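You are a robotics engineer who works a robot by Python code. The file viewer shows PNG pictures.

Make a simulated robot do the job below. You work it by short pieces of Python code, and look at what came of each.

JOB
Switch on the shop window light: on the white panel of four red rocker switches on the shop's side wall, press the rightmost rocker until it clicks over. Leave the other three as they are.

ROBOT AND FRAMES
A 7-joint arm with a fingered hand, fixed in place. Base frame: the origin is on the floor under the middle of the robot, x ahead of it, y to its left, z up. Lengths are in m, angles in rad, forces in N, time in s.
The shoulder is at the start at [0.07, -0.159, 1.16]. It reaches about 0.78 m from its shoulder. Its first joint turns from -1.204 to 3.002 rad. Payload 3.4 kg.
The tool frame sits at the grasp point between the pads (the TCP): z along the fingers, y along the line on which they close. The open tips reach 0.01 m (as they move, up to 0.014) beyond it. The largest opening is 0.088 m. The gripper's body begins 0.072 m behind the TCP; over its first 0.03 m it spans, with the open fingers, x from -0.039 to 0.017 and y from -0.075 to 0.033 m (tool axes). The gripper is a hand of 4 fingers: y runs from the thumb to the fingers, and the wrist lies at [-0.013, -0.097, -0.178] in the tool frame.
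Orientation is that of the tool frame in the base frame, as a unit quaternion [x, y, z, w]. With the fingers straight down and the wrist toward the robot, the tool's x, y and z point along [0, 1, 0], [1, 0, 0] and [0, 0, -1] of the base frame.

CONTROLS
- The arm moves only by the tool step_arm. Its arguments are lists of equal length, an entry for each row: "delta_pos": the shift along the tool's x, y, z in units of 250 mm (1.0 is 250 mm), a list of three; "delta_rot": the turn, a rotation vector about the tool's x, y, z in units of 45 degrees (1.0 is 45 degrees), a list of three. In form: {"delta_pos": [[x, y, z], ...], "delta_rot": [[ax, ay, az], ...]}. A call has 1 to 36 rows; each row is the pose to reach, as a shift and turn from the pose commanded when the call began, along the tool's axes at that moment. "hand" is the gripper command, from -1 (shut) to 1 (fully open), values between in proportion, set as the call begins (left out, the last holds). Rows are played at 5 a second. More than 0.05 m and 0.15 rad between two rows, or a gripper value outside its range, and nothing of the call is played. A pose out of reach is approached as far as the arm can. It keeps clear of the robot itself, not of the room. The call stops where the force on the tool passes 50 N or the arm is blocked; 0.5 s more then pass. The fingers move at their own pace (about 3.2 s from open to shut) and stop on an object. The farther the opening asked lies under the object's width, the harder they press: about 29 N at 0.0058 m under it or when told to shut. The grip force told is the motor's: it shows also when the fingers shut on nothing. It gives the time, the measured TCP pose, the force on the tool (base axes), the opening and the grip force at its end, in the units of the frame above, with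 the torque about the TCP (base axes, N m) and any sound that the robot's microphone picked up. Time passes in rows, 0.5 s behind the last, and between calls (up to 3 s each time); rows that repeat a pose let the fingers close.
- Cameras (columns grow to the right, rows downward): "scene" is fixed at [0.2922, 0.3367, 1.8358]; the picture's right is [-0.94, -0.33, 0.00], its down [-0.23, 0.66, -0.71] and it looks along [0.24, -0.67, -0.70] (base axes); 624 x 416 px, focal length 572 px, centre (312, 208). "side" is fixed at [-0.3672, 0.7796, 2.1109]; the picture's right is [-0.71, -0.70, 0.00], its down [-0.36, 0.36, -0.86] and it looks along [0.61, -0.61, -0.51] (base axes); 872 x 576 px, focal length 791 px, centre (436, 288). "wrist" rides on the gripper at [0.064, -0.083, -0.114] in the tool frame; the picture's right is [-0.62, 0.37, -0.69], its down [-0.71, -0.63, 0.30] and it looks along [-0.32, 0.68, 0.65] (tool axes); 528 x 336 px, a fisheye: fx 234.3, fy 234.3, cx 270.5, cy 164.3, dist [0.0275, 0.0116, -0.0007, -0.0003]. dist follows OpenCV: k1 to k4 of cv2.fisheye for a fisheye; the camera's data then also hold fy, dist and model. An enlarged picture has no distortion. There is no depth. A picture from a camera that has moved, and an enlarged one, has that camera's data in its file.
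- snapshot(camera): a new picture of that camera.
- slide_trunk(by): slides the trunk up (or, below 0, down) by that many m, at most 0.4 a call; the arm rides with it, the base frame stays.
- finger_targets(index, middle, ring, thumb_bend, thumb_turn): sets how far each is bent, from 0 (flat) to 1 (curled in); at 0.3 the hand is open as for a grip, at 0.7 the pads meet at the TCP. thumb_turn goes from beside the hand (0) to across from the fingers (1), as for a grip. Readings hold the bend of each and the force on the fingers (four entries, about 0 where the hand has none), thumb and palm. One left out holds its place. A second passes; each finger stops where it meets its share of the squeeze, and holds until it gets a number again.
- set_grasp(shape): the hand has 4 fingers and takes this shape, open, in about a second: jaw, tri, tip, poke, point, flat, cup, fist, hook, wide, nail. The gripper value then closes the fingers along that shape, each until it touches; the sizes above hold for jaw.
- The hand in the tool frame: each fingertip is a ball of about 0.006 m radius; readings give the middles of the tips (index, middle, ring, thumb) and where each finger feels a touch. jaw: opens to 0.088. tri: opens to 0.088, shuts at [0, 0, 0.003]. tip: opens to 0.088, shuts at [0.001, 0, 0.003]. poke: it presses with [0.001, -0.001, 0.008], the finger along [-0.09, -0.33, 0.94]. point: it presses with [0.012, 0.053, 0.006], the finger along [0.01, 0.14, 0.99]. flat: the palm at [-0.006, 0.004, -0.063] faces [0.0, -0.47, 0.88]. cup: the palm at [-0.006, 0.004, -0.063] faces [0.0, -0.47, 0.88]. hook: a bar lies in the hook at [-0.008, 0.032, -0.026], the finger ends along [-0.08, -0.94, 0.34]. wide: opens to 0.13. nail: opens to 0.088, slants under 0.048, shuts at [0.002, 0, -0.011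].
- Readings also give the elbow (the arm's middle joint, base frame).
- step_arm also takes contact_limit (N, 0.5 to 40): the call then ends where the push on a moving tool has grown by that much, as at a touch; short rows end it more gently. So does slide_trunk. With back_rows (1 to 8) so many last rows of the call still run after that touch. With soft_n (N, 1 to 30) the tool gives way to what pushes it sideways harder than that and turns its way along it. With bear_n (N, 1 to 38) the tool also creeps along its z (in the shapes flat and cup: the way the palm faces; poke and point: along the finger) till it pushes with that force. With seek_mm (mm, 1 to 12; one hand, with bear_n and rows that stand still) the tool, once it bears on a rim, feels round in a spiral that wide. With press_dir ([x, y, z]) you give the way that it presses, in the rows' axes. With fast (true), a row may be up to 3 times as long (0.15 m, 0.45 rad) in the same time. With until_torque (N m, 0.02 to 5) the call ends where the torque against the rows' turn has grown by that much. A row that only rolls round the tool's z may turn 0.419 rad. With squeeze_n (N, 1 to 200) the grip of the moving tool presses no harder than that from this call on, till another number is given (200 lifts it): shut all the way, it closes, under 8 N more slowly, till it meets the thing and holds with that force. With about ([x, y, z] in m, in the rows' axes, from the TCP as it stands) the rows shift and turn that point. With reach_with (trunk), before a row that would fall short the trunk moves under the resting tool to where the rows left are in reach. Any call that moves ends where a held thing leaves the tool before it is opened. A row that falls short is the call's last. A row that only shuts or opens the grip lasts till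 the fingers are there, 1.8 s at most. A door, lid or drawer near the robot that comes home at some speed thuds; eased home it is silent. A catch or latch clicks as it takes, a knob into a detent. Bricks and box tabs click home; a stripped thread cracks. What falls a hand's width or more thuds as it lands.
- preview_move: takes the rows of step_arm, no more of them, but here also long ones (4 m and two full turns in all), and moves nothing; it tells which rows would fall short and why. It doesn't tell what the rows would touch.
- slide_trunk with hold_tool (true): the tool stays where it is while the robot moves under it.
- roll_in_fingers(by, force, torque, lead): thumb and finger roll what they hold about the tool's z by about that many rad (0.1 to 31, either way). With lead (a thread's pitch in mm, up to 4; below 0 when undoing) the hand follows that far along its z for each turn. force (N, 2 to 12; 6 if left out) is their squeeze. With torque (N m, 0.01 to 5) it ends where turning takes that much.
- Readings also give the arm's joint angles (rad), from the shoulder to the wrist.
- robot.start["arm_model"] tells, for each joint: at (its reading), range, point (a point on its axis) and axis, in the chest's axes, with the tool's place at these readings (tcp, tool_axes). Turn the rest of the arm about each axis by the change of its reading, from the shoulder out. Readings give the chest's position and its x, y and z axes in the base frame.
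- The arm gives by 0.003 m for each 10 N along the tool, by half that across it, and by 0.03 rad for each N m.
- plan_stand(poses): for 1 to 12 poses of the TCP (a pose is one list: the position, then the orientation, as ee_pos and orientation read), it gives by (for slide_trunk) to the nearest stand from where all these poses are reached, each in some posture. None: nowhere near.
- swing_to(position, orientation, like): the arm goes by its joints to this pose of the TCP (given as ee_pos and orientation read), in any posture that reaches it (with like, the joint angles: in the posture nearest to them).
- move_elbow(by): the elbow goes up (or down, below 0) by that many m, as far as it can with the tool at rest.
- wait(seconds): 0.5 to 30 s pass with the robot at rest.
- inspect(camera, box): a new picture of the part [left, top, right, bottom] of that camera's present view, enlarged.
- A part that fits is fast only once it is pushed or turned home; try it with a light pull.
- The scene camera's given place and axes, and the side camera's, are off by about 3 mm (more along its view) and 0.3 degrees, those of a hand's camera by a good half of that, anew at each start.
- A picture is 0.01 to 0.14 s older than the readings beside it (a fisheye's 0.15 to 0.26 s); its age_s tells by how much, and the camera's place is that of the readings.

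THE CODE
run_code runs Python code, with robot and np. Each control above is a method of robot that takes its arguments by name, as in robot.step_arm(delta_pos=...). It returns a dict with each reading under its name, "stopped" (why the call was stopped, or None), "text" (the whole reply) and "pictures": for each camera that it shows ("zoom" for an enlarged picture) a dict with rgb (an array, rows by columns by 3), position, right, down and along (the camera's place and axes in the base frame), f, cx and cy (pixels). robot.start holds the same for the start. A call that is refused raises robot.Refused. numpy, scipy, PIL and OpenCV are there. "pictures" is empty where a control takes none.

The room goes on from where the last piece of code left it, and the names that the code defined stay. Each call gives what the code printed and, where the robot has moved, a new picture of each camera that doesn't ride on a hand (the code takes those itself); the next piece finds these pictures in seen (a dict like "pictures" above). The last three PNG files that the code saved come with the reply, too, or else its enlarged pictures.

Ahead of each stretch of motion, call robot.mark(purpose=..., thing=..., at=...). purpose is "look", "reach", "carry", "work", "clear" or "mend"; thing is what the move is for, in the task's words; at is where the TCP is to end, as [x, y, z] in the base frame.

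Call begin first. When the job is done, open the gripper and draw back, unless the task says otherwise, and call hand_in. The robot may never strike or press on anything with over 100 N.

Request:
begin()

```text
The code runs in /workdir/runs/start0.
time: 0.0
ee_pos: [0.5879, -0.197, 1.1562]
orientation: [0.707, 0.707, 0.001, -0.001]
wrist_force: [0.0, -0.2, -0.3]
wrist_torque: [-0.01, 0.0, 0.01]
finger_gap: 0.0879
grasp_force: 0.0
shape: jaw
bend: [0.3, 0.3, 0.3, 0.3, 0.97]
finger forces: [0.0, 0.1, 0.0, 0.1, 0.1, 0.0]
fingertips: [[0.0051, 0.0488, 0.0017], [-0.0094, 0.0507, 0.0034], [-0.0227, 0.051, 0.0002], [0.0, -0.0506, 0.0008]]
joint angles: [2.735, 0.059, -0.096, 1.503, 0.098, -0.588, -0.18]
elbow: [0.206, -0.1776, 1.4042]
trunk travel left (down, up): [-0.783, 0.057]
chest position: [-0.0001, 0.0008, 1.1599]
chest axes: [[1.0, 0.0, -0.0006], [0.0, 1.0, 0.001], [0.0006, -0.001, 1.0]]
at 0 s; pictures: scene, side
```

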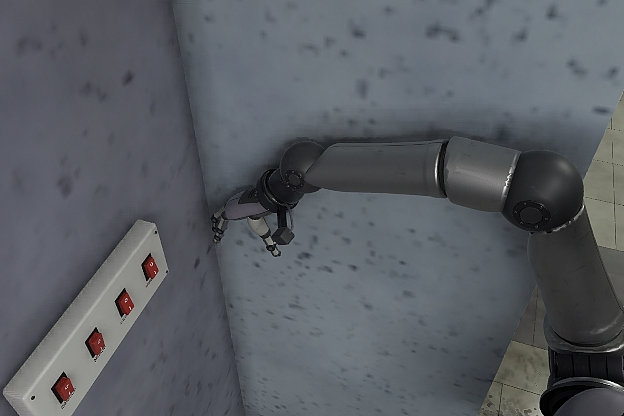

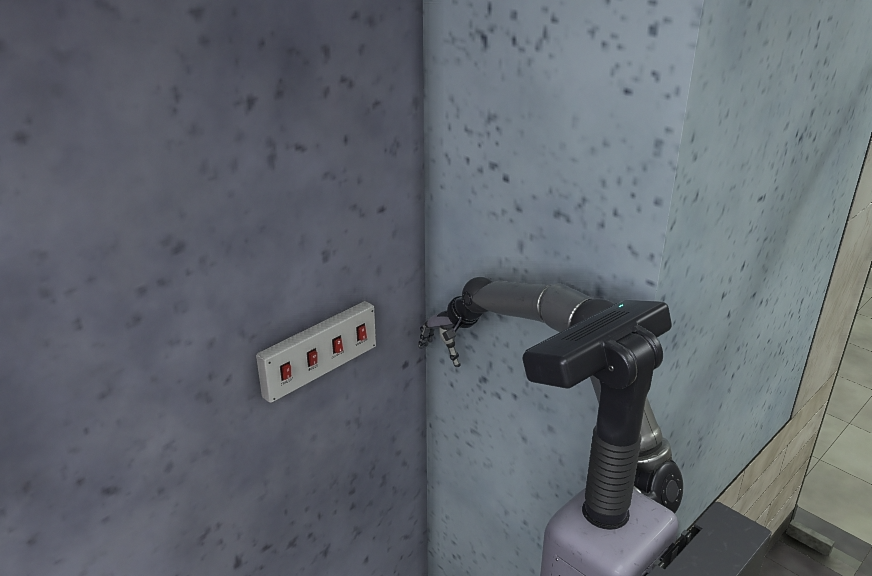

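```python
from PIL import Image
import cv2
print(robot.start.keys()); print(robot.start['arm_model'])
zs={}
for n,(c,b) in {'a':('scene',[110,230,190,310]),'b':('side',[325,300,385,360]),'c':('side',[250,290,390,410])}.items():
    r=robot.inspect(camera=c,box=b); zs[n]=r['pictures']['zoom']; print({k:v for k,v in zs[n].items() if k!='rgb'}, zs[n]['rgb'].shape)
    Image.fromarray(zs[n]['rgb']).save(n+'.png')
```

```text
dict_keys(['stopped', 'text', 'time', 'ee_pos', 'orientation', 'wrist_force', 'wrist_torque', 'finger_gap', 'grasp_force', 'shape', 'bend', 'finger forces', 'fingertips', 'joint angles', 'elbow', 'trunk travel left (down, up)', 'chest position', 'chest axes', 'pictures', 'arm_model'])
{'at': [2.73423, 0.05864, -0.09617, 1.50186, 0.09861, -0.5887, -0.18064], 'range': [[-1.15192, 2.96706], [-0.40143, 2.56563], [-2.56563, 2.56563], [0.03491, 2.51327], [-2.86234, 2.86234], [-2.00713, 2.00713], [-3.00197, 3.00197]], 'point': [[0.0693, -0.091, 0.0004], [0.0693, -0.1577, 0.0005], [0.1024, -0.1625, 0.0774], [0.2058, -0.1766, 0.2456], [0.3029, -0.1874, 0.2412], [0.4891, -0.2073, 0.1746], [0.5222, -0.2073, 0.1307]], 'axis': [[0.0, -1.0, 0.001], [0.9185, -0.0004, -0.3955], [0.3948, -0.0578, 0.9169], [0.1113, 0.9937, 0.0147], [0.937, -0.1001, -0.3347], [-0.1434, -0.9838, -0.1073], [0.6024, -0.0007, -0.7982]], 'slides': [False, False, False, False, False, False, False], 'tcp': [0.5861, -0.1949, -0.0031], 'tool_axes': [[0.0, 1.0, -0.0009], [1.0, 0.0, 0.0007], [0.0007, -0.0009, -1.0]]}
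{'position': array([0.2922, 0.3367, 1.8358]), 'right': array([-0.9423, -0.3349,  0.    ]), 'down': array([-0.2346,  0.6602, -0.7135]), 'along': array([ 0.2389, -0.6723, -0.7006]), 'f': 2971.7, 'cx': 1154.4, 'cy': -114.4, 'age_s': 0.047} (416, 624, 3)
{'position': array([-0.3672,  0.7796,  2.1109]), 'right': array([-0.7105, -0.7037,  0.    ]), 'down': array([-0.3557,  0.3591, -0.8629]), 'along': array([ 0.6072, -0.6131, -0.5054]), 'f': 7596.2, 'cx': 1213.6, 'cy': -115.2, 'age_s': 0.037} (576, 872, 3)
{'position': array([-0.3672,  0.7796,  2.1109]), 'right': array([-0.7105, -0.7037,  0.    ]), 'down': array([-0.3557,  0.3591, -0.8629]), 'along': array([ 0.6072, -0.6131, -0.5054]), 'f': 3798.1, 'cx': 992.8, 'cy': -9.6, 'age_s': 0.037} (576, 872, 3)
at 0 s; pictures: a.png, b.png, c.png
```

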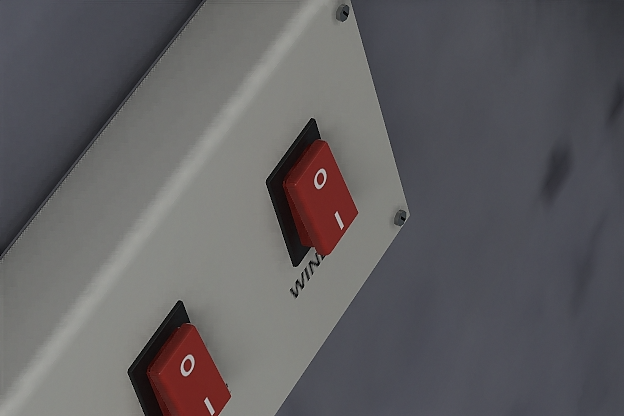

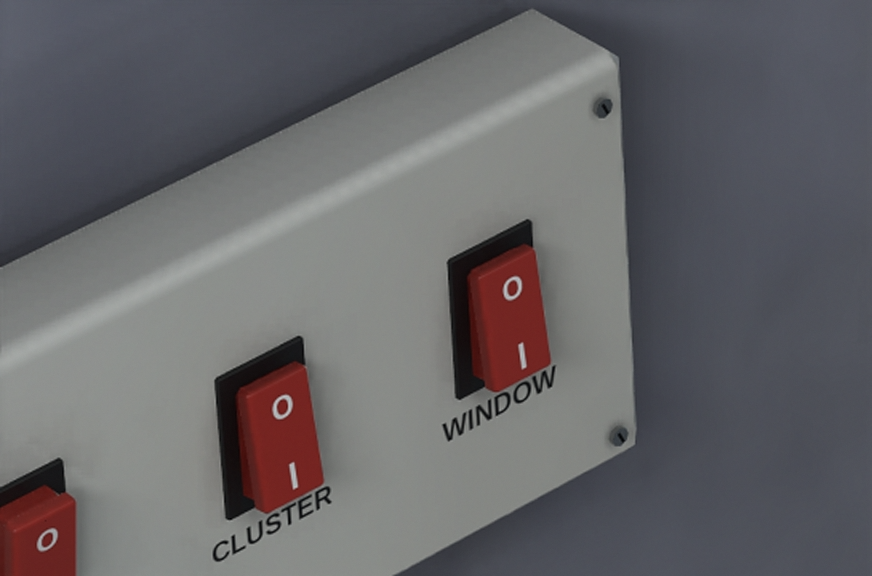

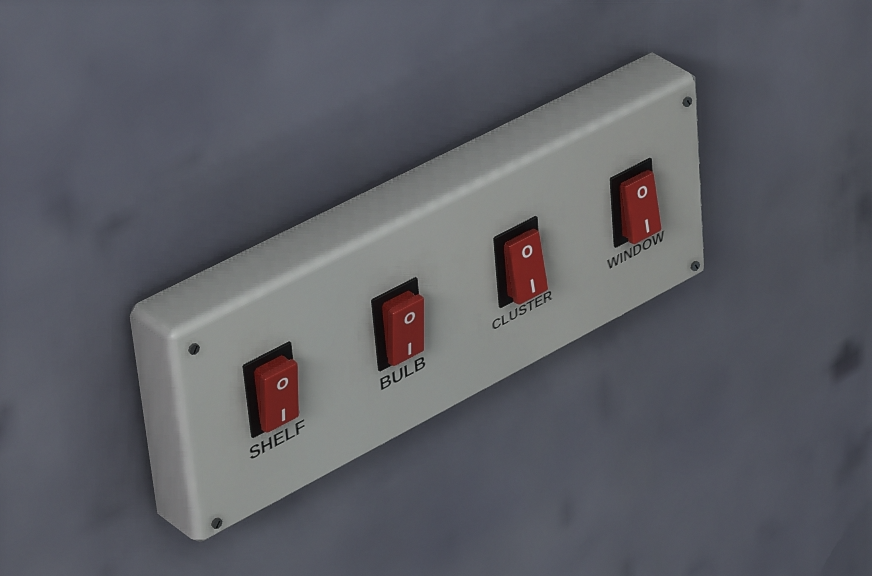

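```python
def ray(p,u,v):
    d=np.array(p['along'])+np.array(p['right'])*(u-p['cx'])/p['f']+np.array(p['down'])*(v-p['cy'])/p['f']
    return np.array(p['position']),d/np.linalg.norm(d)
def tri(*rs):
    A=np.zeros((3,3));b=np.zeros(3)
    for o,d in rs:
        M=np.eye(3)-np.outer(d,d);A+=M;b+=M@o
    x=np.linalg.solve(A,b)
    return x,[round(float(np.linalg.norm(np.cross(x-o,d))),4) for o,d in rs]
pts={'O':((320,179),(512,289)),'I':((339.5,220),(522,355.5)),'screwT':((342.5,13),(602.5,107)),'screwB':((400.5,217.5),(618.5,435.5)),
'O3':((187.5,365),(282.5,406.5)),'frameTR':((314,118),(530,220)),'frameTL':((266.5,181),(448,261)),'frameBL':((294,266),(457,399)),'rockBR':((358,211),(551,365)),'rockBL':((326,256),(497,393))}
P={}
for k,(a,b) in pts.items():
    P[k],e=tri(ray(zs['a'],*a),ray(zs['b'],*b)); print(k,P[k].round(4),e)
r=robot.inspect(camera='scene',box=[0,210,200,416]); zs['d']=r['pictures']['zoom']; Image.fromarray(zs['d']['rgb']).save('d.png')
r=robot.snapshot(camera='wrist'); w=r['pictures']['wrist']; Image.fromarray(w['rgb']).save('w.png');print({k:v for k,v in w.items() if k!='rgb'})
r=robot.inspect(camera='scene',box=[190,130,340,270]); zs['e']=r['pictures']['zoom']; Image.fromarray(zs['e']['rgb']).save('e.png')
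```

```text
O [ 0.6621 -0.0557  1.2429] [0.0021, 0.0021]
I [ 0.6595 -0.0552  1.2277] [0.0021, 0.0021]
screwT [ 0.6685 -0.0878  1.2706] [0.0023, 0.0023]
screwB [ 0.6679 -0.0874  1.188 ] [0.0023, 0.0023]
O3 [0.6616 0.0064 1.2433] [0.0016, 0.0016]
frameTR [ 0.6687 -0.067   1.2518] [0.0023, 0.0023]
frameTL [ 0.6694 -0.045   1.2514] [0.002, 0.002]
frameBL [ 0.6692 -0.0449  1.217 ] [0.0019, 0.0019]
rockBR [ 0.6607 -0.064   1.2207] [0.0023, 0.0023]
rockBL [ 0.6606 -0.0484  1.2208] [0.0017, 0.0017]
{'position': array([ 0.5037, -0.1319,  1.2713]), 'right': array([ 0.3681, -0.6212,  0.6919]), 'down': array([-0.6309, -0.7134, -0.3048]), 'along': array([ 0.6829, -0.3243, -0.6546]), 'f': 234.3, 'cx': 270.5, 'cy': 164.3, 'fy': 234.3, 'dist': array([ 0.0275,  0.0116, -0.0007, -0.0003]), 'model': 'fisheye', 'age_s': 0.19}
at 0 s; pictures: d.png, w.png, e.png
```

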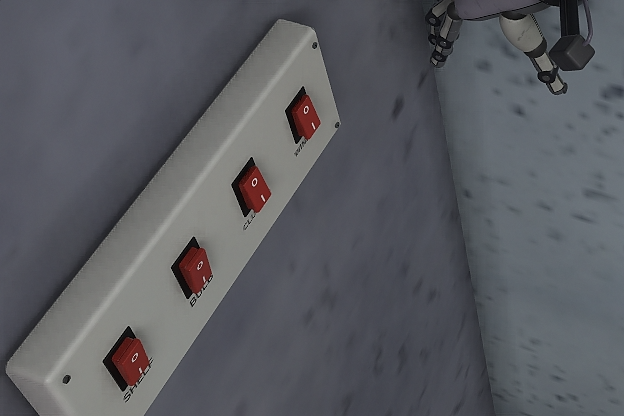

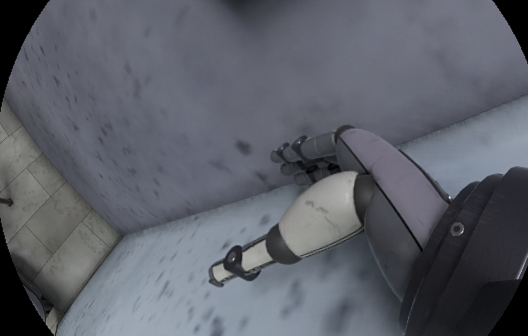

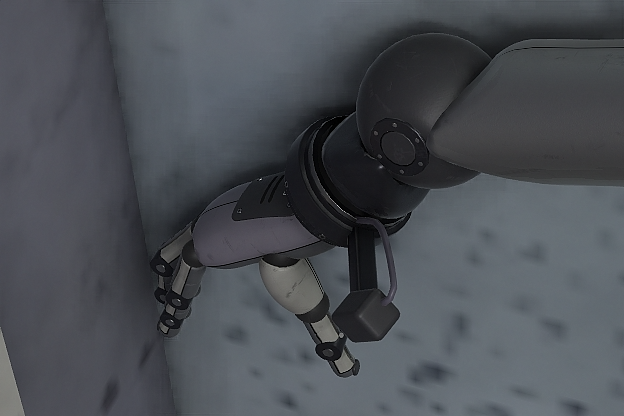

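```python
from scipy.spatial.transform import Rotation as Rot, Slerp
S=robot.start['pictures']
def vline(a,b):
    o1,d1=ray(S['scene'],*a);o2,d2=ray(S['side'],*b)
    t=np.linalg.solve(np.c_[d1[:2],-d2[:2]],(o2-o1)[:2]);return (o1+t[0]*d1)[:2]
print('corner',vline((172,0),(423,0)),vline((245,416),(428,570)))
print('edge',vline((480,416),(660,280)),vline((624,90),(703,0)))
for k,(a,b) in {'screwTL':((66,380),(194,349)),'screwTR':((314.5,45),(687,101.5)),'O1':((135,357),(282.5,383.5)),'O2':((200,265.5),(409.5,317.5)),'backTR':((279,19),(652,53))}.items():
    print(k,*tri(ray(zs['d'],*a),ray(zs['c'],*b)))
am=robot.start['arm_model']; C0=np.array(robot.start['chest position'])
def fk(q):
    R=np.eye(3);t=np.zeros(3);pts=[]
    for i in range(7):
        p=np.array(am['point'][i]);a=np.array(am['axis'][i]);a=a/np.linalg.norm(a)
        pts.append(R@p+t+C0)
        Ri=Rot.from_rotvec(a*(q[i]-am['at'][i])).as_matrix()
        t=R@(p-Ri@p)+t;R=R@Ri
    return R@np.array(am['tcp'])+t+C0,R@np.array(am['tool_axes']).T,np.array(pts)
q0=np.array(robot.start['joint angles']);print(fk(q0))
def Rt(th,yaw=0):
    th=np.radians(th)
    z=np.array([np.cos(th),0,-np.sin(th)]);x=np.array([0,1,0.]);return Rot.from_euler('z',yaw,degrees=True).as_matrix()@np.c_[x,np.cross(z,x),z]
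tipT=np.array([0.012,0.053,0.006])
p0=np.array(robot.start['ee_pos']);R0=Rot.from_quat(robot.start['orientation']).as_matrix()
def rows(poses,p,R):
    return dict(delta_pos=[(R.T@(a-p)/0.25).tolist() for a,b in poses],delta_rot=[(Rot.from_matrix(R.T@b).as_rotvec()/(np.pi/4)).tolist() for a,b in poses])
def path(p,R,tip1,R1,n):
    sl=Slerp([0,1],Rot.from_matrix([R,R1]));t0=p+R@tipT;out=[]
    for i in range(1,n+1):
        s=i/n;s=s*s*(3-2*s);Ri=sl(s).as_matrix();out.append((t0+(tip1-t0)*s-Ri@tipT,Ri))
    return out
def ik(q,p,R):
    q=q.copy()
    for _ in range(30):
        a,b,_p=fk(q);e=np.r_[p-a,Rot.from_matrix(R@b.T).as_rotvec()]
        J=np.zeros((6,7))
        for i in range(7):
            d=q.copy();d[i]+=1e-5;a2,b2,_p=fk(d);J[:,i]=np.r_[a2-a,Rot.from_matrix(b2@b.T).as_rotvec()]/1e-5
        q+=np.linalg.pinv(J)@e
        if np.linalg.norm(e)<1e-5:break
    return q
for th in (18,30):
    ps=path(p0,R0,np.array([0.625,-0.056,1.226]),Rt(th),16);q=q0
    for i,(a,b) in enumerate(ps):
        q=ik(q,a,b)
        if i%3==0: print(q.round(2),fk(q)[2][3].round(3),fk(q)[2][5].round(3))
    print(robot.preview_move(**rows(ps,p0,R0)))
```

```text
corner [ 0.68302743 -0.24803799] [ 0.69320635 -0.25990973]
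edge [ 0.15376278 -0.25799567] [ 0.15669386 -0.25489611]
screwTL [0.6656104  0.16337824 1.27244154] [0.0003, 0.0003]
screwTR [ 0.66930913 -0.08846681  1.26999139] [0.0024, 0.0024]
O1 [0.65810457 0.13081141 1.24339001] [0.0008, 0.0008]
O2 [0.65862247 0.06891319 1.24313786] [0.0012, 0.0012]
backTR [ 0.69911692 -0.09549506  1.2779026 ] [0.0024, 0.0024]
(array([ 0.58583818, -0.19414103,  1.15681248]), array([[ 3.50342330e-04,  9.99999708e-01,  9.75087120e-04],
       [ 1.00000012e+00, -3.50326944e-04, -6.61910362e-04],
       [-6.61568860e-04,  9.75318764e-04, -9.99999956e-01]]), array([[ 0.0692    , -0.0902    ,  1.1603    ],
       [ 0.06919997, -0.1569    ,  1.1604    ],
       [ 0.10224006, -0.16173011,  1.23732388],
       [ 0.20550904, -0.17589554,  1.40559886],
       [ 0.30260782, -0.18669017,  1.40115894],
       [ 0.48878493, -0.2065494 ,  1.33448283],
       [ 0.521897  , -0.20655055,  1.29059193]]))
[ 2.74  0.07 -0.09  1.51  0.1  -0.57 -0.19] [ 0.205 -0.178  1.405] [ 0.488 -0.209  1.333]
[ 2.83  0.06 -0.06  1.72  0.12 -0.27 -0.19] [ 0.182 -0.174  1.418] [ 0.456 -0.19   1.313]
[ 2.89  0.05  0.03  1.98  0.14  0.25 -0.18] [ 0.166 -0.169  1.424] [ 0.414 -0.157  1.268]
[ 2.81 -0.    0.12  2.12  0.16  0.82 -0.13] [ 0.187 -0.152  1.416] [ 0.393 -0.121  1.209]
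[ 2.66 -0.09  0.17  2.1   0.2   1.25 -0.11] [ 0.223 -0.127  1.394] [ 0.397 -0.092  1.159]
[ 2.59 -0.13  0.19  2.06  0.22  1.4  -0.1 ] [ 0.239 -0.116  1.381] [ 0.404 -0.081  1.14 ]
{'stopped': None, 'text': 'every row is in reach\nfingertips at the last pose, as now bent (base frame): [[0.619, -0.062, 1.223], [0.62, -0.076, 1.224], [0.617, -0.09, 1.225], [0.587, -0.067, 1.129]]', 'every row is in reach': '', 'fingertips at the last pose, as now bent (base frame)': [[0.619, -0.062, 1.223], [0.62, -0.076, 1.224], [0.617, -0.09, 1.225], [0.587, -0.067, 1.129]], 'pictures': {}}
[ 2.73  0.07 -0.09  1.51  0.1  -0.57 -0.18] [ 0.206 -0.178  1.405] [ 0.489 -0.209  1.333]
[ 2.82  0.05 -0.06  1.68  0.12 -0.33 -0.18] [ 0.184 -0.172  1.417] [ 0.461 -0.19   1.319]
[ 2.9   0.02  0.01  1.92  0.15  0.09 -0.16] [ 0.163 -0.162  1.425] [ 0.422 -0.157  1.286]
[ 2.89 -0.04  0.1   2.08  0.19  0.56 -0.12] [ 0.166 -0.143  1.424] [ 0.396 -0.121  1.242]
[ 2.81 -0.13  0.16  2.12  0.24  0.92 -0.08] [ 0.185 -0.117  1.413] [ 0.39  -0.092  1.204]
[ 2.77 -0.17  0.18  2.11  0.27  1.06 -0.07] [ 0.196 -0.106  1.406] [ 0.391 -0.081  1.188]
{'stopped': None, 'text': 'every row is in reach\nfingertips at the last pose, as now bent (base frame): [[0.618, -0.062, 1.224], [0.62, -0.076, 1.225], [0.617, -0.09, 1.226], [0.568, -0.067, 1.139]]', 'every row is in reach': '', 'fingertips at the last pose, as now bent (base frame)': [[0.618, -0.062, 1.224], [0.62, -0.076, 1.225], [0.617, -0.09, 1.226], [0.568, -0.067, 1.139]], 'pictures': {}}
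at 0 s; pictures: scene, side
```

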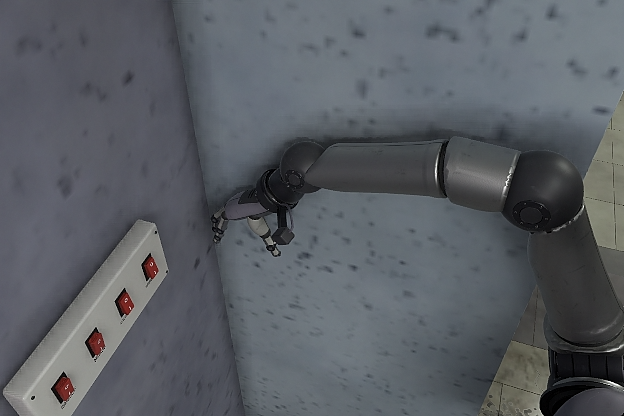

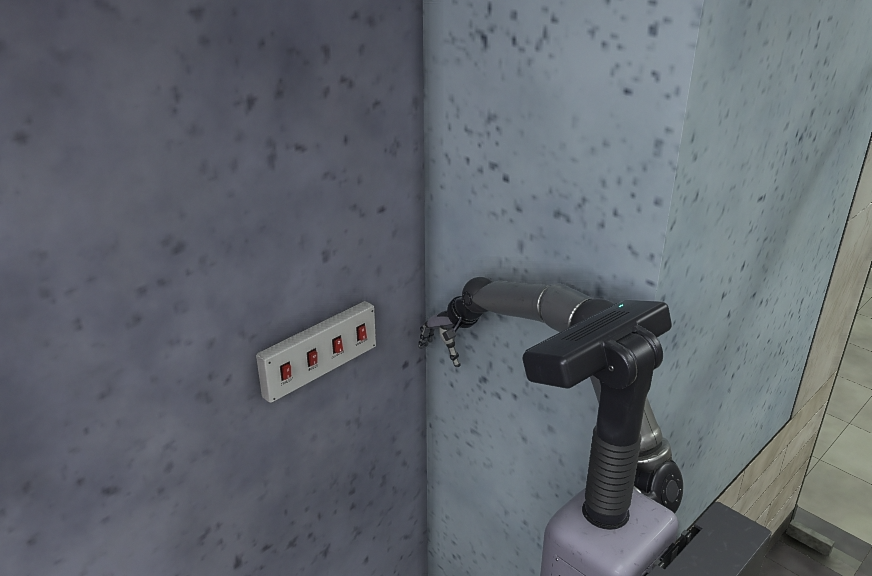

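```python
R1=Rt(20); tip0=p0+R0@tipT; tip1=np.array([0.635,-0.056,1.227])
sl=Slerp([0,1],Rot.from_matrix([R0,R1]))
def pose(s):
    Ri=sl(s).as_matrix(); t=tip0+(tip1-tip0)*np.array([s,1-(1-s)**1.4,s**1.6])-np.array([0.012*np.sin(np.pi*s),0,0])
    return t-Ri@tipT,Ri
robot.mark(purpose='reach',thing='rightmost rocker (shop window light)',at=pose(1)[0].tolist())
r=robot.set_grasp(shape='point'); print(r['text'])
sA=[0.03,0.09,0.17,0.25,0.32]; sB=[0.39,0.48,0.58,0.68,0.77,0.85,0.92,0.97,1.0]
r=robot.step_arm(**rows([pose(s) for s in sA],p0,R0)); print(r['text'])
cmd=pose(sA[-1])
if r['stopped'] is None and r['elbow'][1]>-0.178:
    r=robot.step_arm(**rows([pose(s) for s in sB],*cmd)); print(r['text']); cmd=pose(1)
    for n,(c,b) in {'f':('scene',[120,235,220,305]),'g':('side',[340,305,420,360])}.items():
        zs[n]=robot.inspect(camera=c,box=b)['pictures']['zoom']; Image.fromarray(zs[n]['rgb']).save(n+'.png')
    w=robot.snapshot(camera='wrist')['pictures']['wrist']; Image.fromarray(w['rgb']).save('w.png')
```

```text
time: 1.6
ee_pos: [0.5882, -0.1971, 1.1564]
orientation: [0.707, 0.707, 0.0, -0.002]
wrist_force: [0.0, -0.9, 0.0]
wrist_torque: [0.01, -0.01, -0.01]
finger_gap: 0.0
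grasp_force: 0.2
shape: point
bend: [0.26, 0.96, 0.97, 0.99, 0.6]
finger forces: [0.0, 0.1, 0.0, 0.1, 0.0, 0.1]
fingertips: [[0.0118, 0.0549, -0.0007], [-0.0084, -0.0062, -0.0448], [-0.0207, -0.0095, -0.0477], [0.0155, 0.0273, -0.0228]]
joint angles: [2.733, 0.059, -0.096, 1.499, 0.099, -0.592, -0.182]
elbow: [0.206, -0.1776, 1.4042]
trunk travel left (down, up): [-0.783, 0.057]
chest position: [-0.0001, 0.0008, 1.1599]
chest axes: [[1.0, 0.0, -0.0006], [0.0, 1.0, 0.001], [0.0006, -0.001, 1.0]]
time: 3.8
ee_pos: [0.577, -0.1418, 1.1467]
orientation: [0.694, 0.694, 0.134, 0.137]
wrist_force: [0.0, -0.2, 0.3]
wrist_torque: [-0.01, -0.04, 0.01]
finger_gap: 0.0
grasp_force: 0.2
shape: point
bend: [0.29, 1.0, 1.0, 0.98, 0.87]
finger forces: [0.1, 0.1, 0.0, 0.1, 0.0, 0.0]
fingertips: [[0.0106, 0.0529, 0.0004], [-0.0077, -0.0061, -0.0485], [-0.0209, -0.008, -0.0531], [0.0154, 0.0259, -0.0226]]
joint angles: [2.894, -0.009, 0.014, 1.951, 0.154, 0.093, -0.141]
elbow: [0.1653, -0.1568, 1.4247]
joints allow a turn about the tool's z of: [0.175, -3.316]
trunk travel left (down, up): [-0.783, 0.057]
chest position: [-0.0003, 0.001, 1.1599]
chest axes: [[1.0, 0.0, -0.0004], [0.0, 1.0, 0.0008], [0.0004, -0.0008, 1.0]]
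time: 6.3
ee_pos: [0.6099, -0.0668, 1.1806]
orientation: [0.578, 0.581, 0.405, 0.406]
wrist_force: [-0.3, 1.0, 0.1]
wrist_torque: [-0.01, 0.01, -0.01]
finger_gap: 0.0
grasp_force: 0.1
shape: point
bend: [0.29, 1.0, 1.0, 0.98, 0.87]
finger forces: [0.0, 0.0, 0.0, 0.1, 0.0, 0.1]
fingertips: [[0.0106, 0.0529, 0.0004], [-0.0077, -0.0061, -0.0485], [-0.0209, -0.008, -0.0531], [0.0154, 0.0259, -0.0226]]
joint angles: [2.611, -0.154, 0.18, 2.039, 0.241, 1.319, -0.096]
elbow: [0.2339, -0.1111, 1.3842]
joints allow a turn about the tool's z of: [4.712, -0.873]
trunk travel left (down, up): [-0.783, 0.057]
chest position: [0.0003, -0.001, 1.1601]
chest axes: [[1.0, 0.0, -0.0006], [0.0, 1.0, 0.0005], [0.0006, -0.0005, 1.0]]
at 6 s; pictures: scene, side, f.png, g.png, w.png
```

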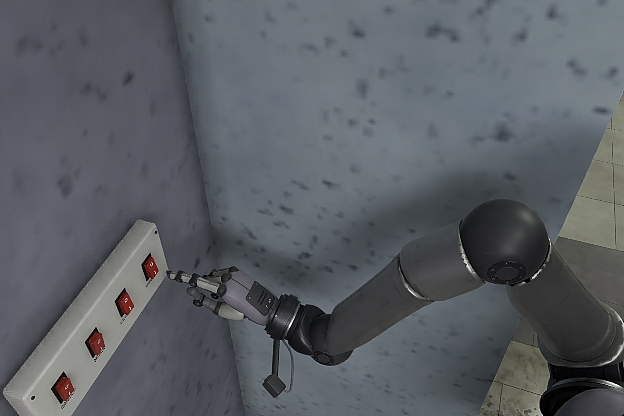

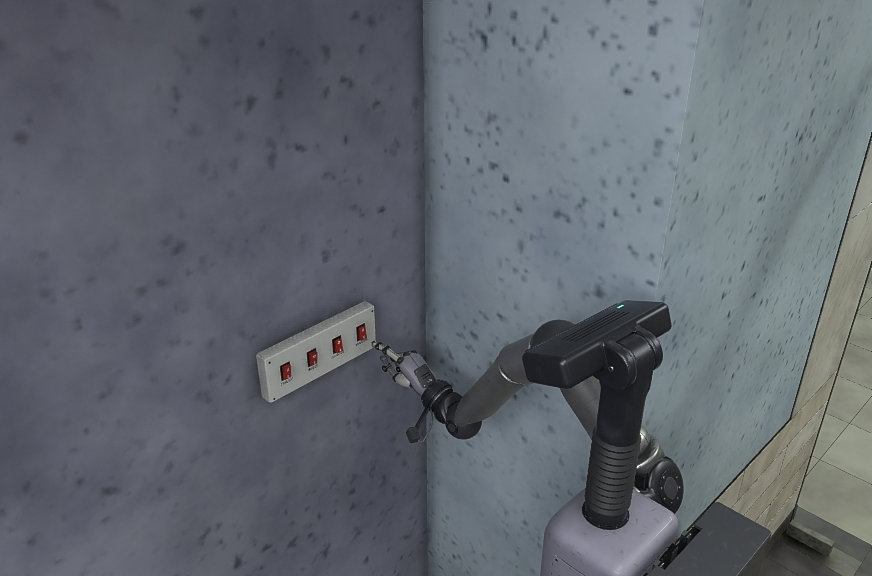

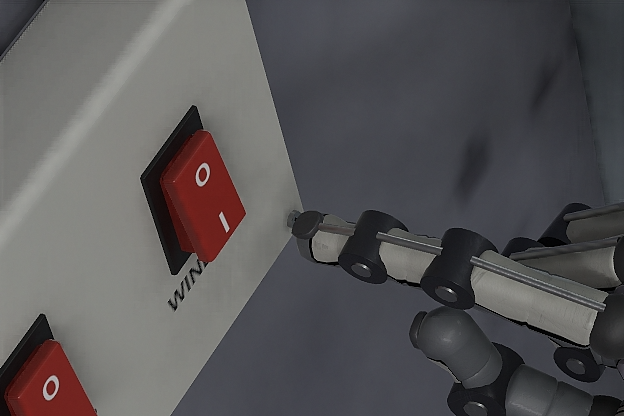

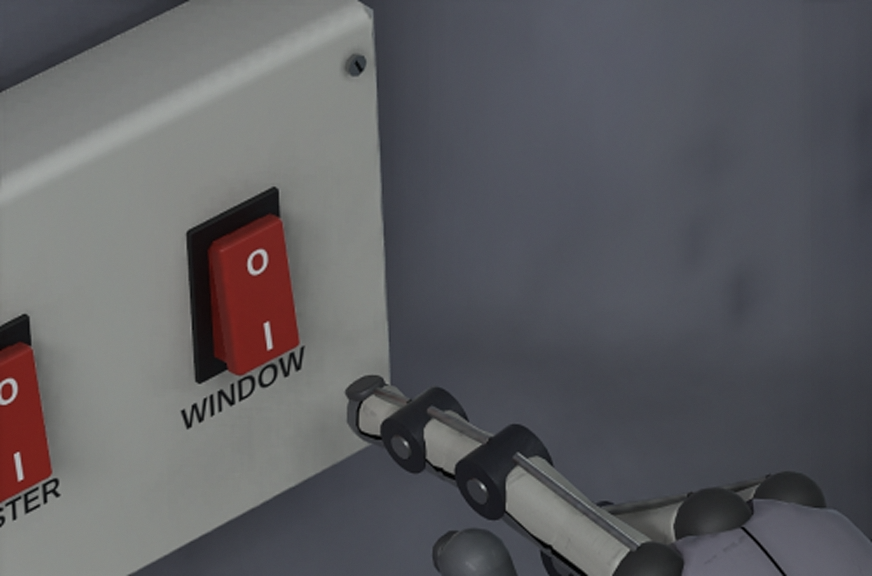

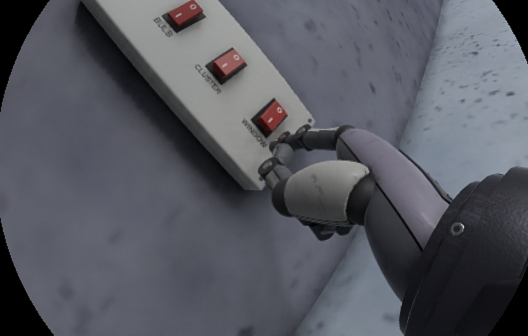

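```python
pm=np.array(r['ee_pos']);Rm=Rot.from_quat(r['orientation']).as_matrix()
tips=pm+np.array(r['fingertips'])@Rm.T;print(tips)
def proj(p,x):
    d=x-p['position'];return np.array([p['cx']+p['f']*d@p['right']/(d@p['along']),p['cy']+p['f']*d@p['down']/(d@p['along'])])
print(proj(zs['f'],tips[0]),proj(zs['g'],tips[0]))
print('tip seen',tri(ray(zs['f'],318,240),ray(zs['g'],375,410)))
print('I',tri(ray(zs['f'],224.5,222),ray(zs['g'],268,335.5)))
zs['h']=robot.inspect(camera='wrist',box=[225,90,325,160])['pictures']['zoom']
im=zs['h']['rgb'].copy()
for x in (tips[0],P['I'],P['O']):
    u=proj(zs['h'],x);print(u);cv2.circle(im,tuple(int(round(a)) for a in u),3,(0,255,0),1)
Image.fromarray(im).save('h.png')
```

```text
[[ 0.62837123 -0.05597288  1.2301229 ]
 [ 0.56226603 -0.07458782  1.19151349]
 [ 0.55732866 -0.08780169  1.19135189]
 [ 0.5975002  -0.05131793  1.21262   ]]
[337.30481613 255.0196887 ] [389.23939942 383.54669032]
tip seen (array([ 0.64688779, -0.06993963,  1.20936762]), [0.0018, 0.0018])
I (array([ 0.65938771, -0.05512575,  1.22781532]), [0.0021, 0.0021])
[263.57452509 390.79313172]
[159.57471287 418.74766344]
[204.1599895 367.0912594]
at 6 s; pictures: h.png
```

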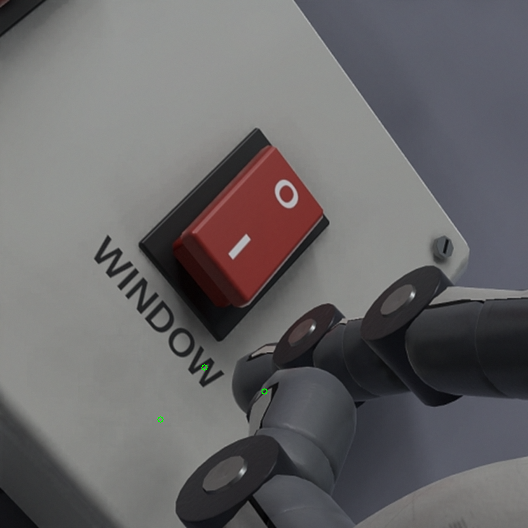

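```python
of=proj(zs['f'],tips[0])-np.array([318,240]); og=proj(zs['g'],tips[0])-np.array([375,410]); oh=proj(zs['h'],tips[0])-np.array([265,382])
F={'I':((224.5,222),(268,335.5),(239.5,246.5)),'O':((202.5,175),(257.5,262),(286.5,194)),'frameTL':((141,178),(187,232),(258,128)),'frameBL':((173,275),(197,383),(139,244)),'rockBR':((246,212),(300,346),(246,299)),'rockBL':((210,262),(241,375),(186,240))}
Q={}
for k,(a,b,c) in F.items():
    Q[k],e=tri(ray(zs['f'],*(a+of)),ray(zs['g'],*(b+og)),ray(zs['h'],*(c+oh)))
    print(k,Q[k].round(4),e,'| wrist raw',tri(ray(zs['f'],*(a+of)),ray(zs['g'],*(b+og)),ray(zs['h'],*c)),'| all raw',tri(ray(zs['f'],*a),ray(zs['g'],*b),ray(zs['h'],*c))[0].round(4))
```

```text
I [ 0.6395 -0.0406  1.2494] [0.0004, 0.0004, 0.0] | wrist raw (array([ 0.6387776 , -0.03974584,  1.25033523]), [0.0006, 0.0004, 0.0003]) | all raw [ 0.6411 -0.0391  1.2496]
O [ 0.6414 -0.0405  1.265 ] [0.0002, 0.0004, 0.0001] | wrist raw (array([ 0.64063563, -0.03965142,  1.26594052]), [0.0005, 0.0004, 0.0001]) | all raw [ 0.6428 -0.039   1.2653]
frameTL [ 0.648  -0.0297  1.2737] [0.0002, 0.0005, 0.0003] | wrist raw (array([ 0.6472425 , -0.0288495 ,  1.27461626]), [0.0004, 0.0005, 0.0001]) | all raw [ 0.6494 -0.0281  1.274 ]
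frameBL [ 0.6482 -0.0298  1.2398] [0.0004, 0.0003, 0.0001] | wrist raw (array([ 0.64745155, -0.02904472,  1.24067091]), [0.0006, 0.0004, 0.0003]) | all raw [ 0.6499 -0.0284  1.24  ]
rockBR [ 0.6395 -0.0478  1.2439] [0.0007, 0.0005, 0.0003] | wrist raw (array([ 0.63871711, -0.04701665,  1.24484222]), [0.0009, 0.0007, 0.0005]) | all raw [ 0.6411 -0.0464  1.2441]
rockBL [ 0.6406 -0.0339  1.243 ] [0.0003, 0.0002, 0.0004] | wrist raw (array([ 0.63983226, -0.03309604,  1.24385163]), [0.0005, 0.0004, 0.0006]) | all raw [ 0.6422 -0.0325  1.2431]
at 6 s; pictures: none, as the robot has not moved
```

```python
base=cmd[0]-tips[0]   # commanded TCP = base + wanted middle of the fingertip
A=np.array([0.628,-0.0402,1.2485])
ps=[(base+tips[0]+(A-tips[0])*s-np.array([0.002*np.sin(np.pi*s),0,0]),R1) for s in (0.25,0.7,1.0)]
robot.mark(purpose='reach',thing='rightmost rocker (shop window light)',at=ps[-1][0].tolist())
r=robot.step_arm(**rows(ps,*cmd)); cmd=ps[-1]; print(r['text'])
if r['stopped'] is None and np.linalg.norm(r['wrist_force'])<2.5:
    ps=[(base+np.array([x,A[1],A[2]]),R1) for x in (0.6305,0.6325,0.634,0.635,0.636,0.637,0.638,0.639,0.640)]
    robot.mark(purpose='work',thing='rightmost rocker (shop window light)',at=ps[-1][0].tolist())
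    r=robot.step_arm(**rows(ps,*cmd),contact_limit=8); print(r['stopped'],r['text'])
def look():
    for n,(c,b) in {'f2':('scene',[120,235,220,305]),'g2':('side',[340,305,420,360]),'h2':('wrist',[225,100,325,180])}.items():
        zs[n]=robot.inspect(camera=c,box=b)['pictures']['zoom']; Image.fromarray(zs[n]['rgb']).save(n+'.png')
look()
```

```text
time: 7.3
ee_pos: [0.6091, -0.0501, 1.1967]
orientation: [0.579, 0.58, 0.403, 0.406]
wrist_force: [-0.5, 0.3, -1.0]
wrist_torque: [-0.04, 0.01, -0.03]
finger_gap: 0.0
grasp_force: 0.2
shape: point
bend: [0.29, 1.0, 1.0, 0.98, 0.87]
finger forces: [0.0, 0.1, 0.0, 0.0, 0.0, 0.0]
fingertips: [[0.0106, 0.0529, 0.0004], [-0.0077, -0.0061, -0.0485], [-0.0209, -0.008, -0.0531], [0.0154, 0.0259, -0.0226]]
joint angles: [2.653, -0.14, 0.243, 2.023, 0.281, 1.274, -0.166]
elbow: [0.2232, -0.1126, 1.3931]
joints allow a turn about the tool's z of: [4.712, -1.396]
trunk travel left (down, up): [-0.783, 0.057]
chest position: [0.0004, -0.0012, 1.1604]
chest axes: [[1.0, 0.0, -0.0006], [0.0, 1.0, 0.0007], [0.0006, -0.0007, 1.0]]
stopped in row 9: the force on the tool changed by as much as was asked; the commanded pose now lies on the row's line, as far along as the tool got time: 9.8
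ee_pos: [0.6183, -0.0516, 1.1971]
orientation: [0.576, 0.578, 0.408, 0.409]
wrist_force: [-2.2, 0.6, -0.3]
wrist_torque: [-0.03, -0.11, 0.03]
finger_gap: 0.0807
grasp_force: 0.1
shape: point
bend: [0.3, 1.0, 1.0, 0.98, 0.87]
finger forces: [2.7, 0.0, 0.1, 0.0, 0.0, 0.1]
fingertips: [[0.0119, 0.0517, 0.0002], [-0.0077, -0.0061, -0.0485], [-0.0209, -0.008, -0.0531], [0.0154, 0.0259, -0.0226]]
touch: [[0.0082, 0.0571, 0.004], -, -, -]
joint angles: [2.621, -0.14, 0.229, 1.981, 0.265, 1.274, -0.161]
elbow: [0.2324, -0.1105, 1.3837]
joints allow a turn about the tool's z of: [4.712, -1.396]
trunk travel left (down, up): [-0.783, 0.057]
chest position: [0.0, 0.0006, 1.1606]
chest axes: [[1.0, 0.0001, 0.0001], [-0.0001, 1.0, 0.0006], [-0.0001, -0.0006, 1.0]]
heard: click
stopped in row 9: the force on the tool changed by as much as was asked; the commanded pose now lies on the row's line, as far along as the tool got
at 10 s; pictures: scene, side, f2.png, g2.png, h2.png
```

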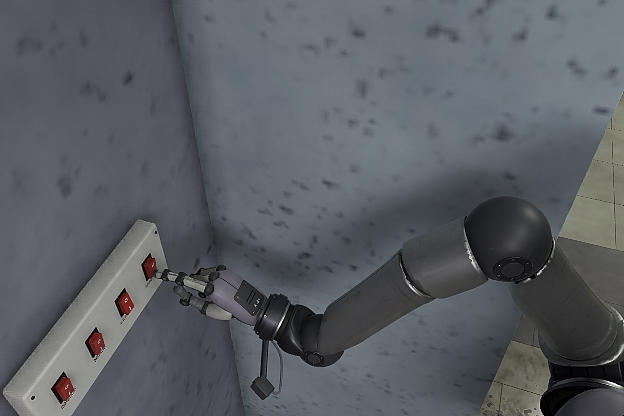

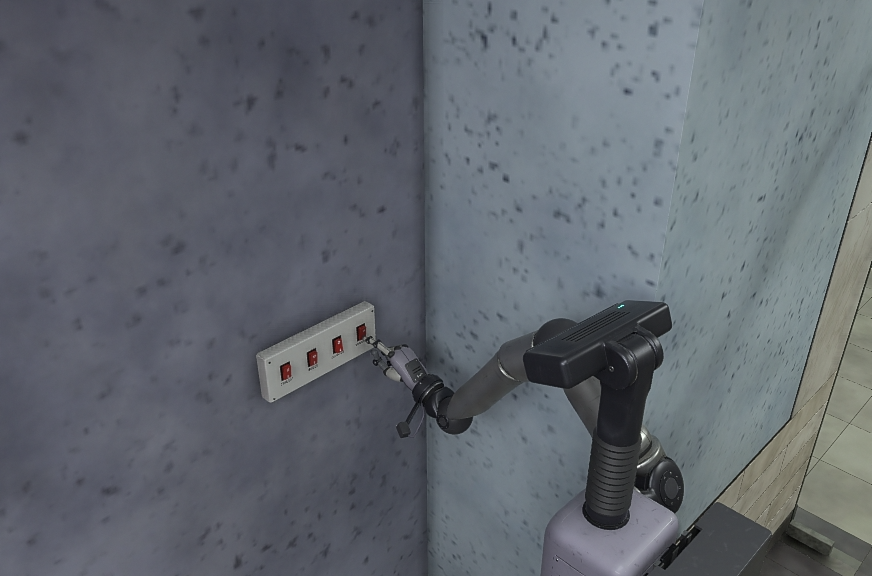

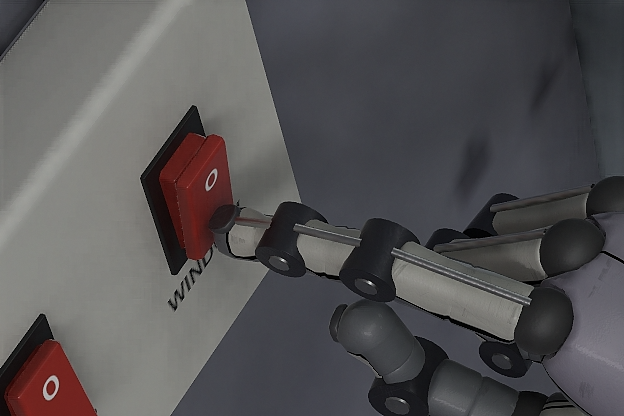

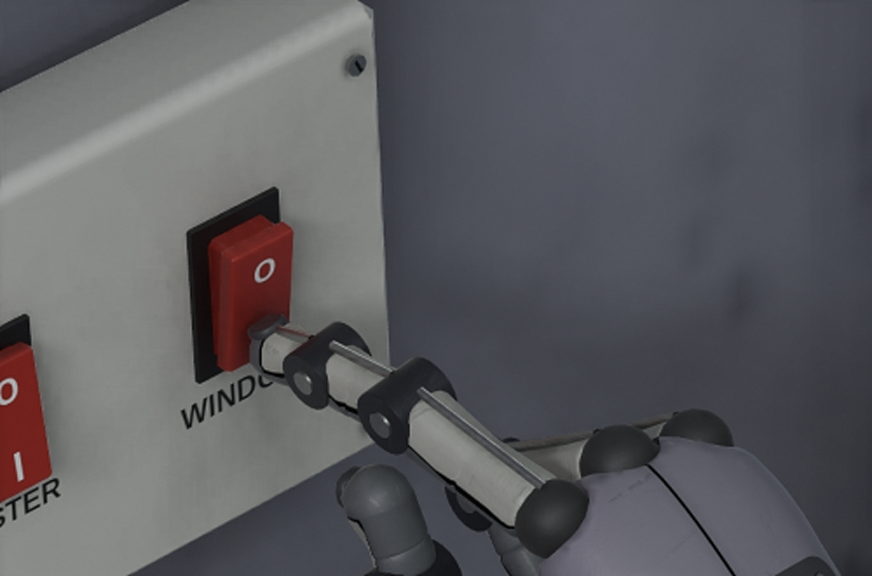

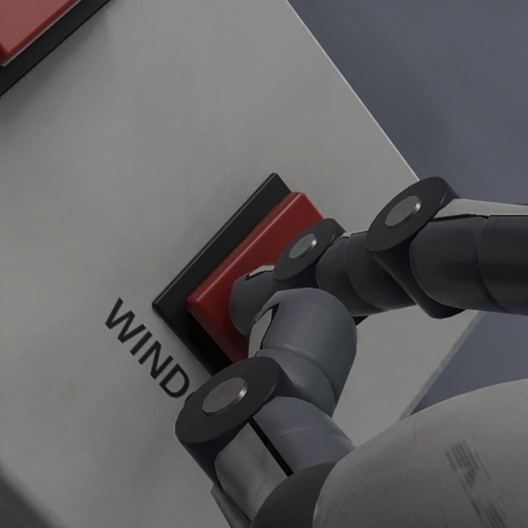

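```python
pc=np.array(r['ee_pos'])
ps=[(pc+np.array([-0.11*s,0,-0.05*s*s]),R1) for s in (0.06,0.2,0.42,0.66,0.87,1.0)]
q=ik(np.array(r['joint angles']),*ps[-1]);print(q.round(2),fk(q)[2][3].round(3)); print(robot.preview_move(**rows(ps,pc,R1))['text'])
assert q[0]<2.92
robot.mark(purpose='clear',thing='rightmost rocker (shop window light)',at=ps[-1][0].tolist())
r=robot.step_arm(**rows(ps,pc,R1),hand=1);print(r['text'])
for n,(c,b) in {'c3':('side',[250,290,390,410]),'d3':('scene',[0,210,200,416])}.items():
    zs[n]=robot.inspect(camera=c,box=b)['pictures']['zoom']; Image.fromarray(zs[n]['rgb']).save(n+'.png')
```

```text
[ 2.68 -0.17  0.33  2.4   0.35  1.64 -0.09] [ 0.216 -0.1    1.393]
every row is in reach
fingertips at the last pose, as now bent (base frame): [[0.528, -0.039, 1.196], [0.462, -0.059, 1.159], [0.457, -0.072, 1.158], [0.497, -0.036, 1.18]]
time: 11.6
ee_pos: [0.5092, -0.0512, 1.1458]
orientation: [0.578, 0.58, 0.405, 0.408]
wrist_force: [0.0, -0.2, 0.8]
wrist_torque: [0.0, 0.02, 0.02]
finger_gap: 0.0001
grasp_force: 0.1
shape: point
bend: [0.29, 1.0, 1.0, 0.98, 0.87]
finger forces: [0.0, 0.1, 0.0, 0.0, 0.0, 0.0]
fingertips: [[0.0117, 0.0531, -0.0003], [-0.0077, -0.0061, -0.0485], [-0.0209, -0.008, -0.0531], [0.0154, 0.0259, -0.0226]]
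joint angles: [2.651, -0.117, 0.354, 2.398, 0.326, 1.662, -0.152]
elbow: [0.2267, -0.1157, 1.3942]
joints allow a turn about the tool's z of: [4.887, -0.524]
trunk travel left (down, up): [-0.783, 0.057]
chest position: [0.0004, -0.0005, 1.1609]
chest axes: [[1.0, 0.0, -0.0004], [0.0, 1.0, 0.0007], [0.0004, -0.0007, 1.0]]
at 12 s; pictures: scene, side, c3.png, d3.png
```

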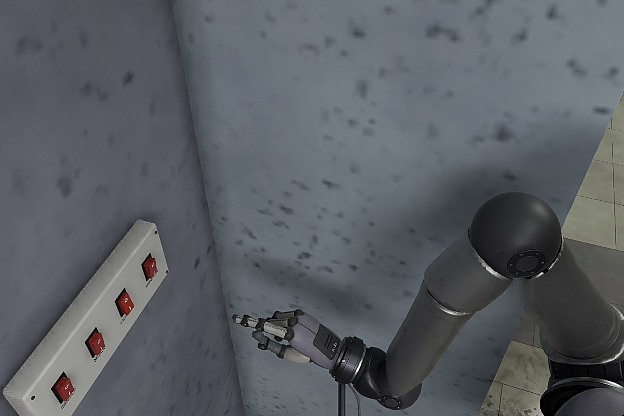

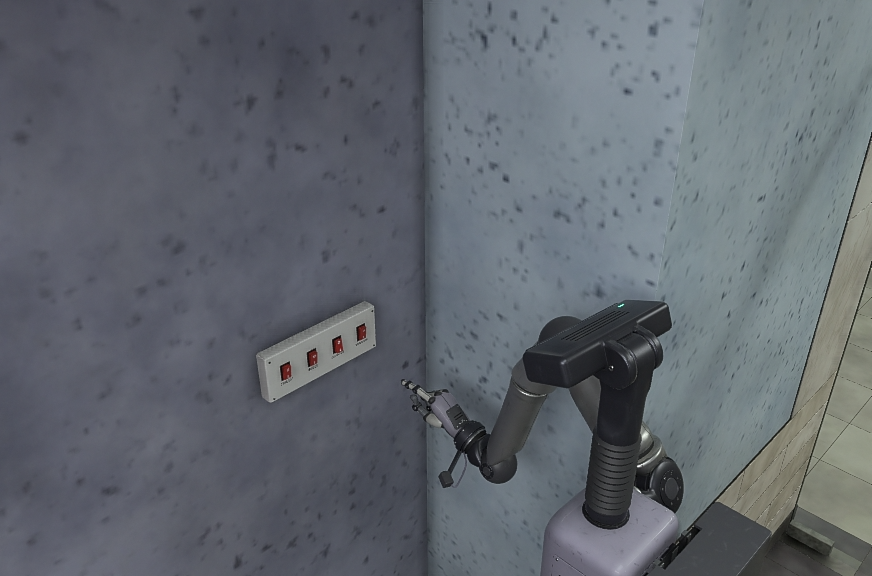

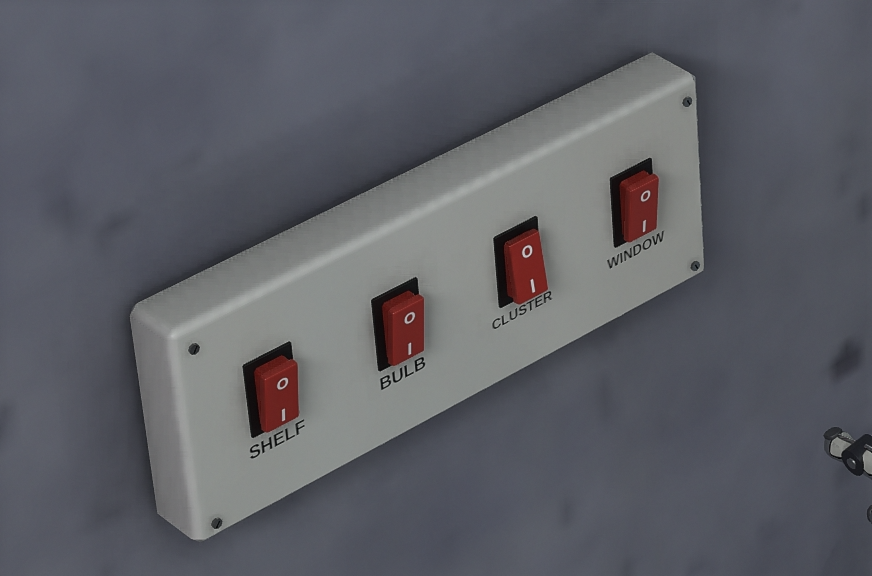

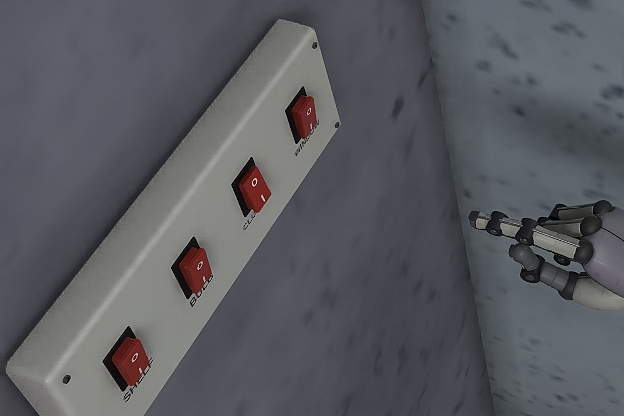

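Request:
hand_in()

```text
Handed in.
```

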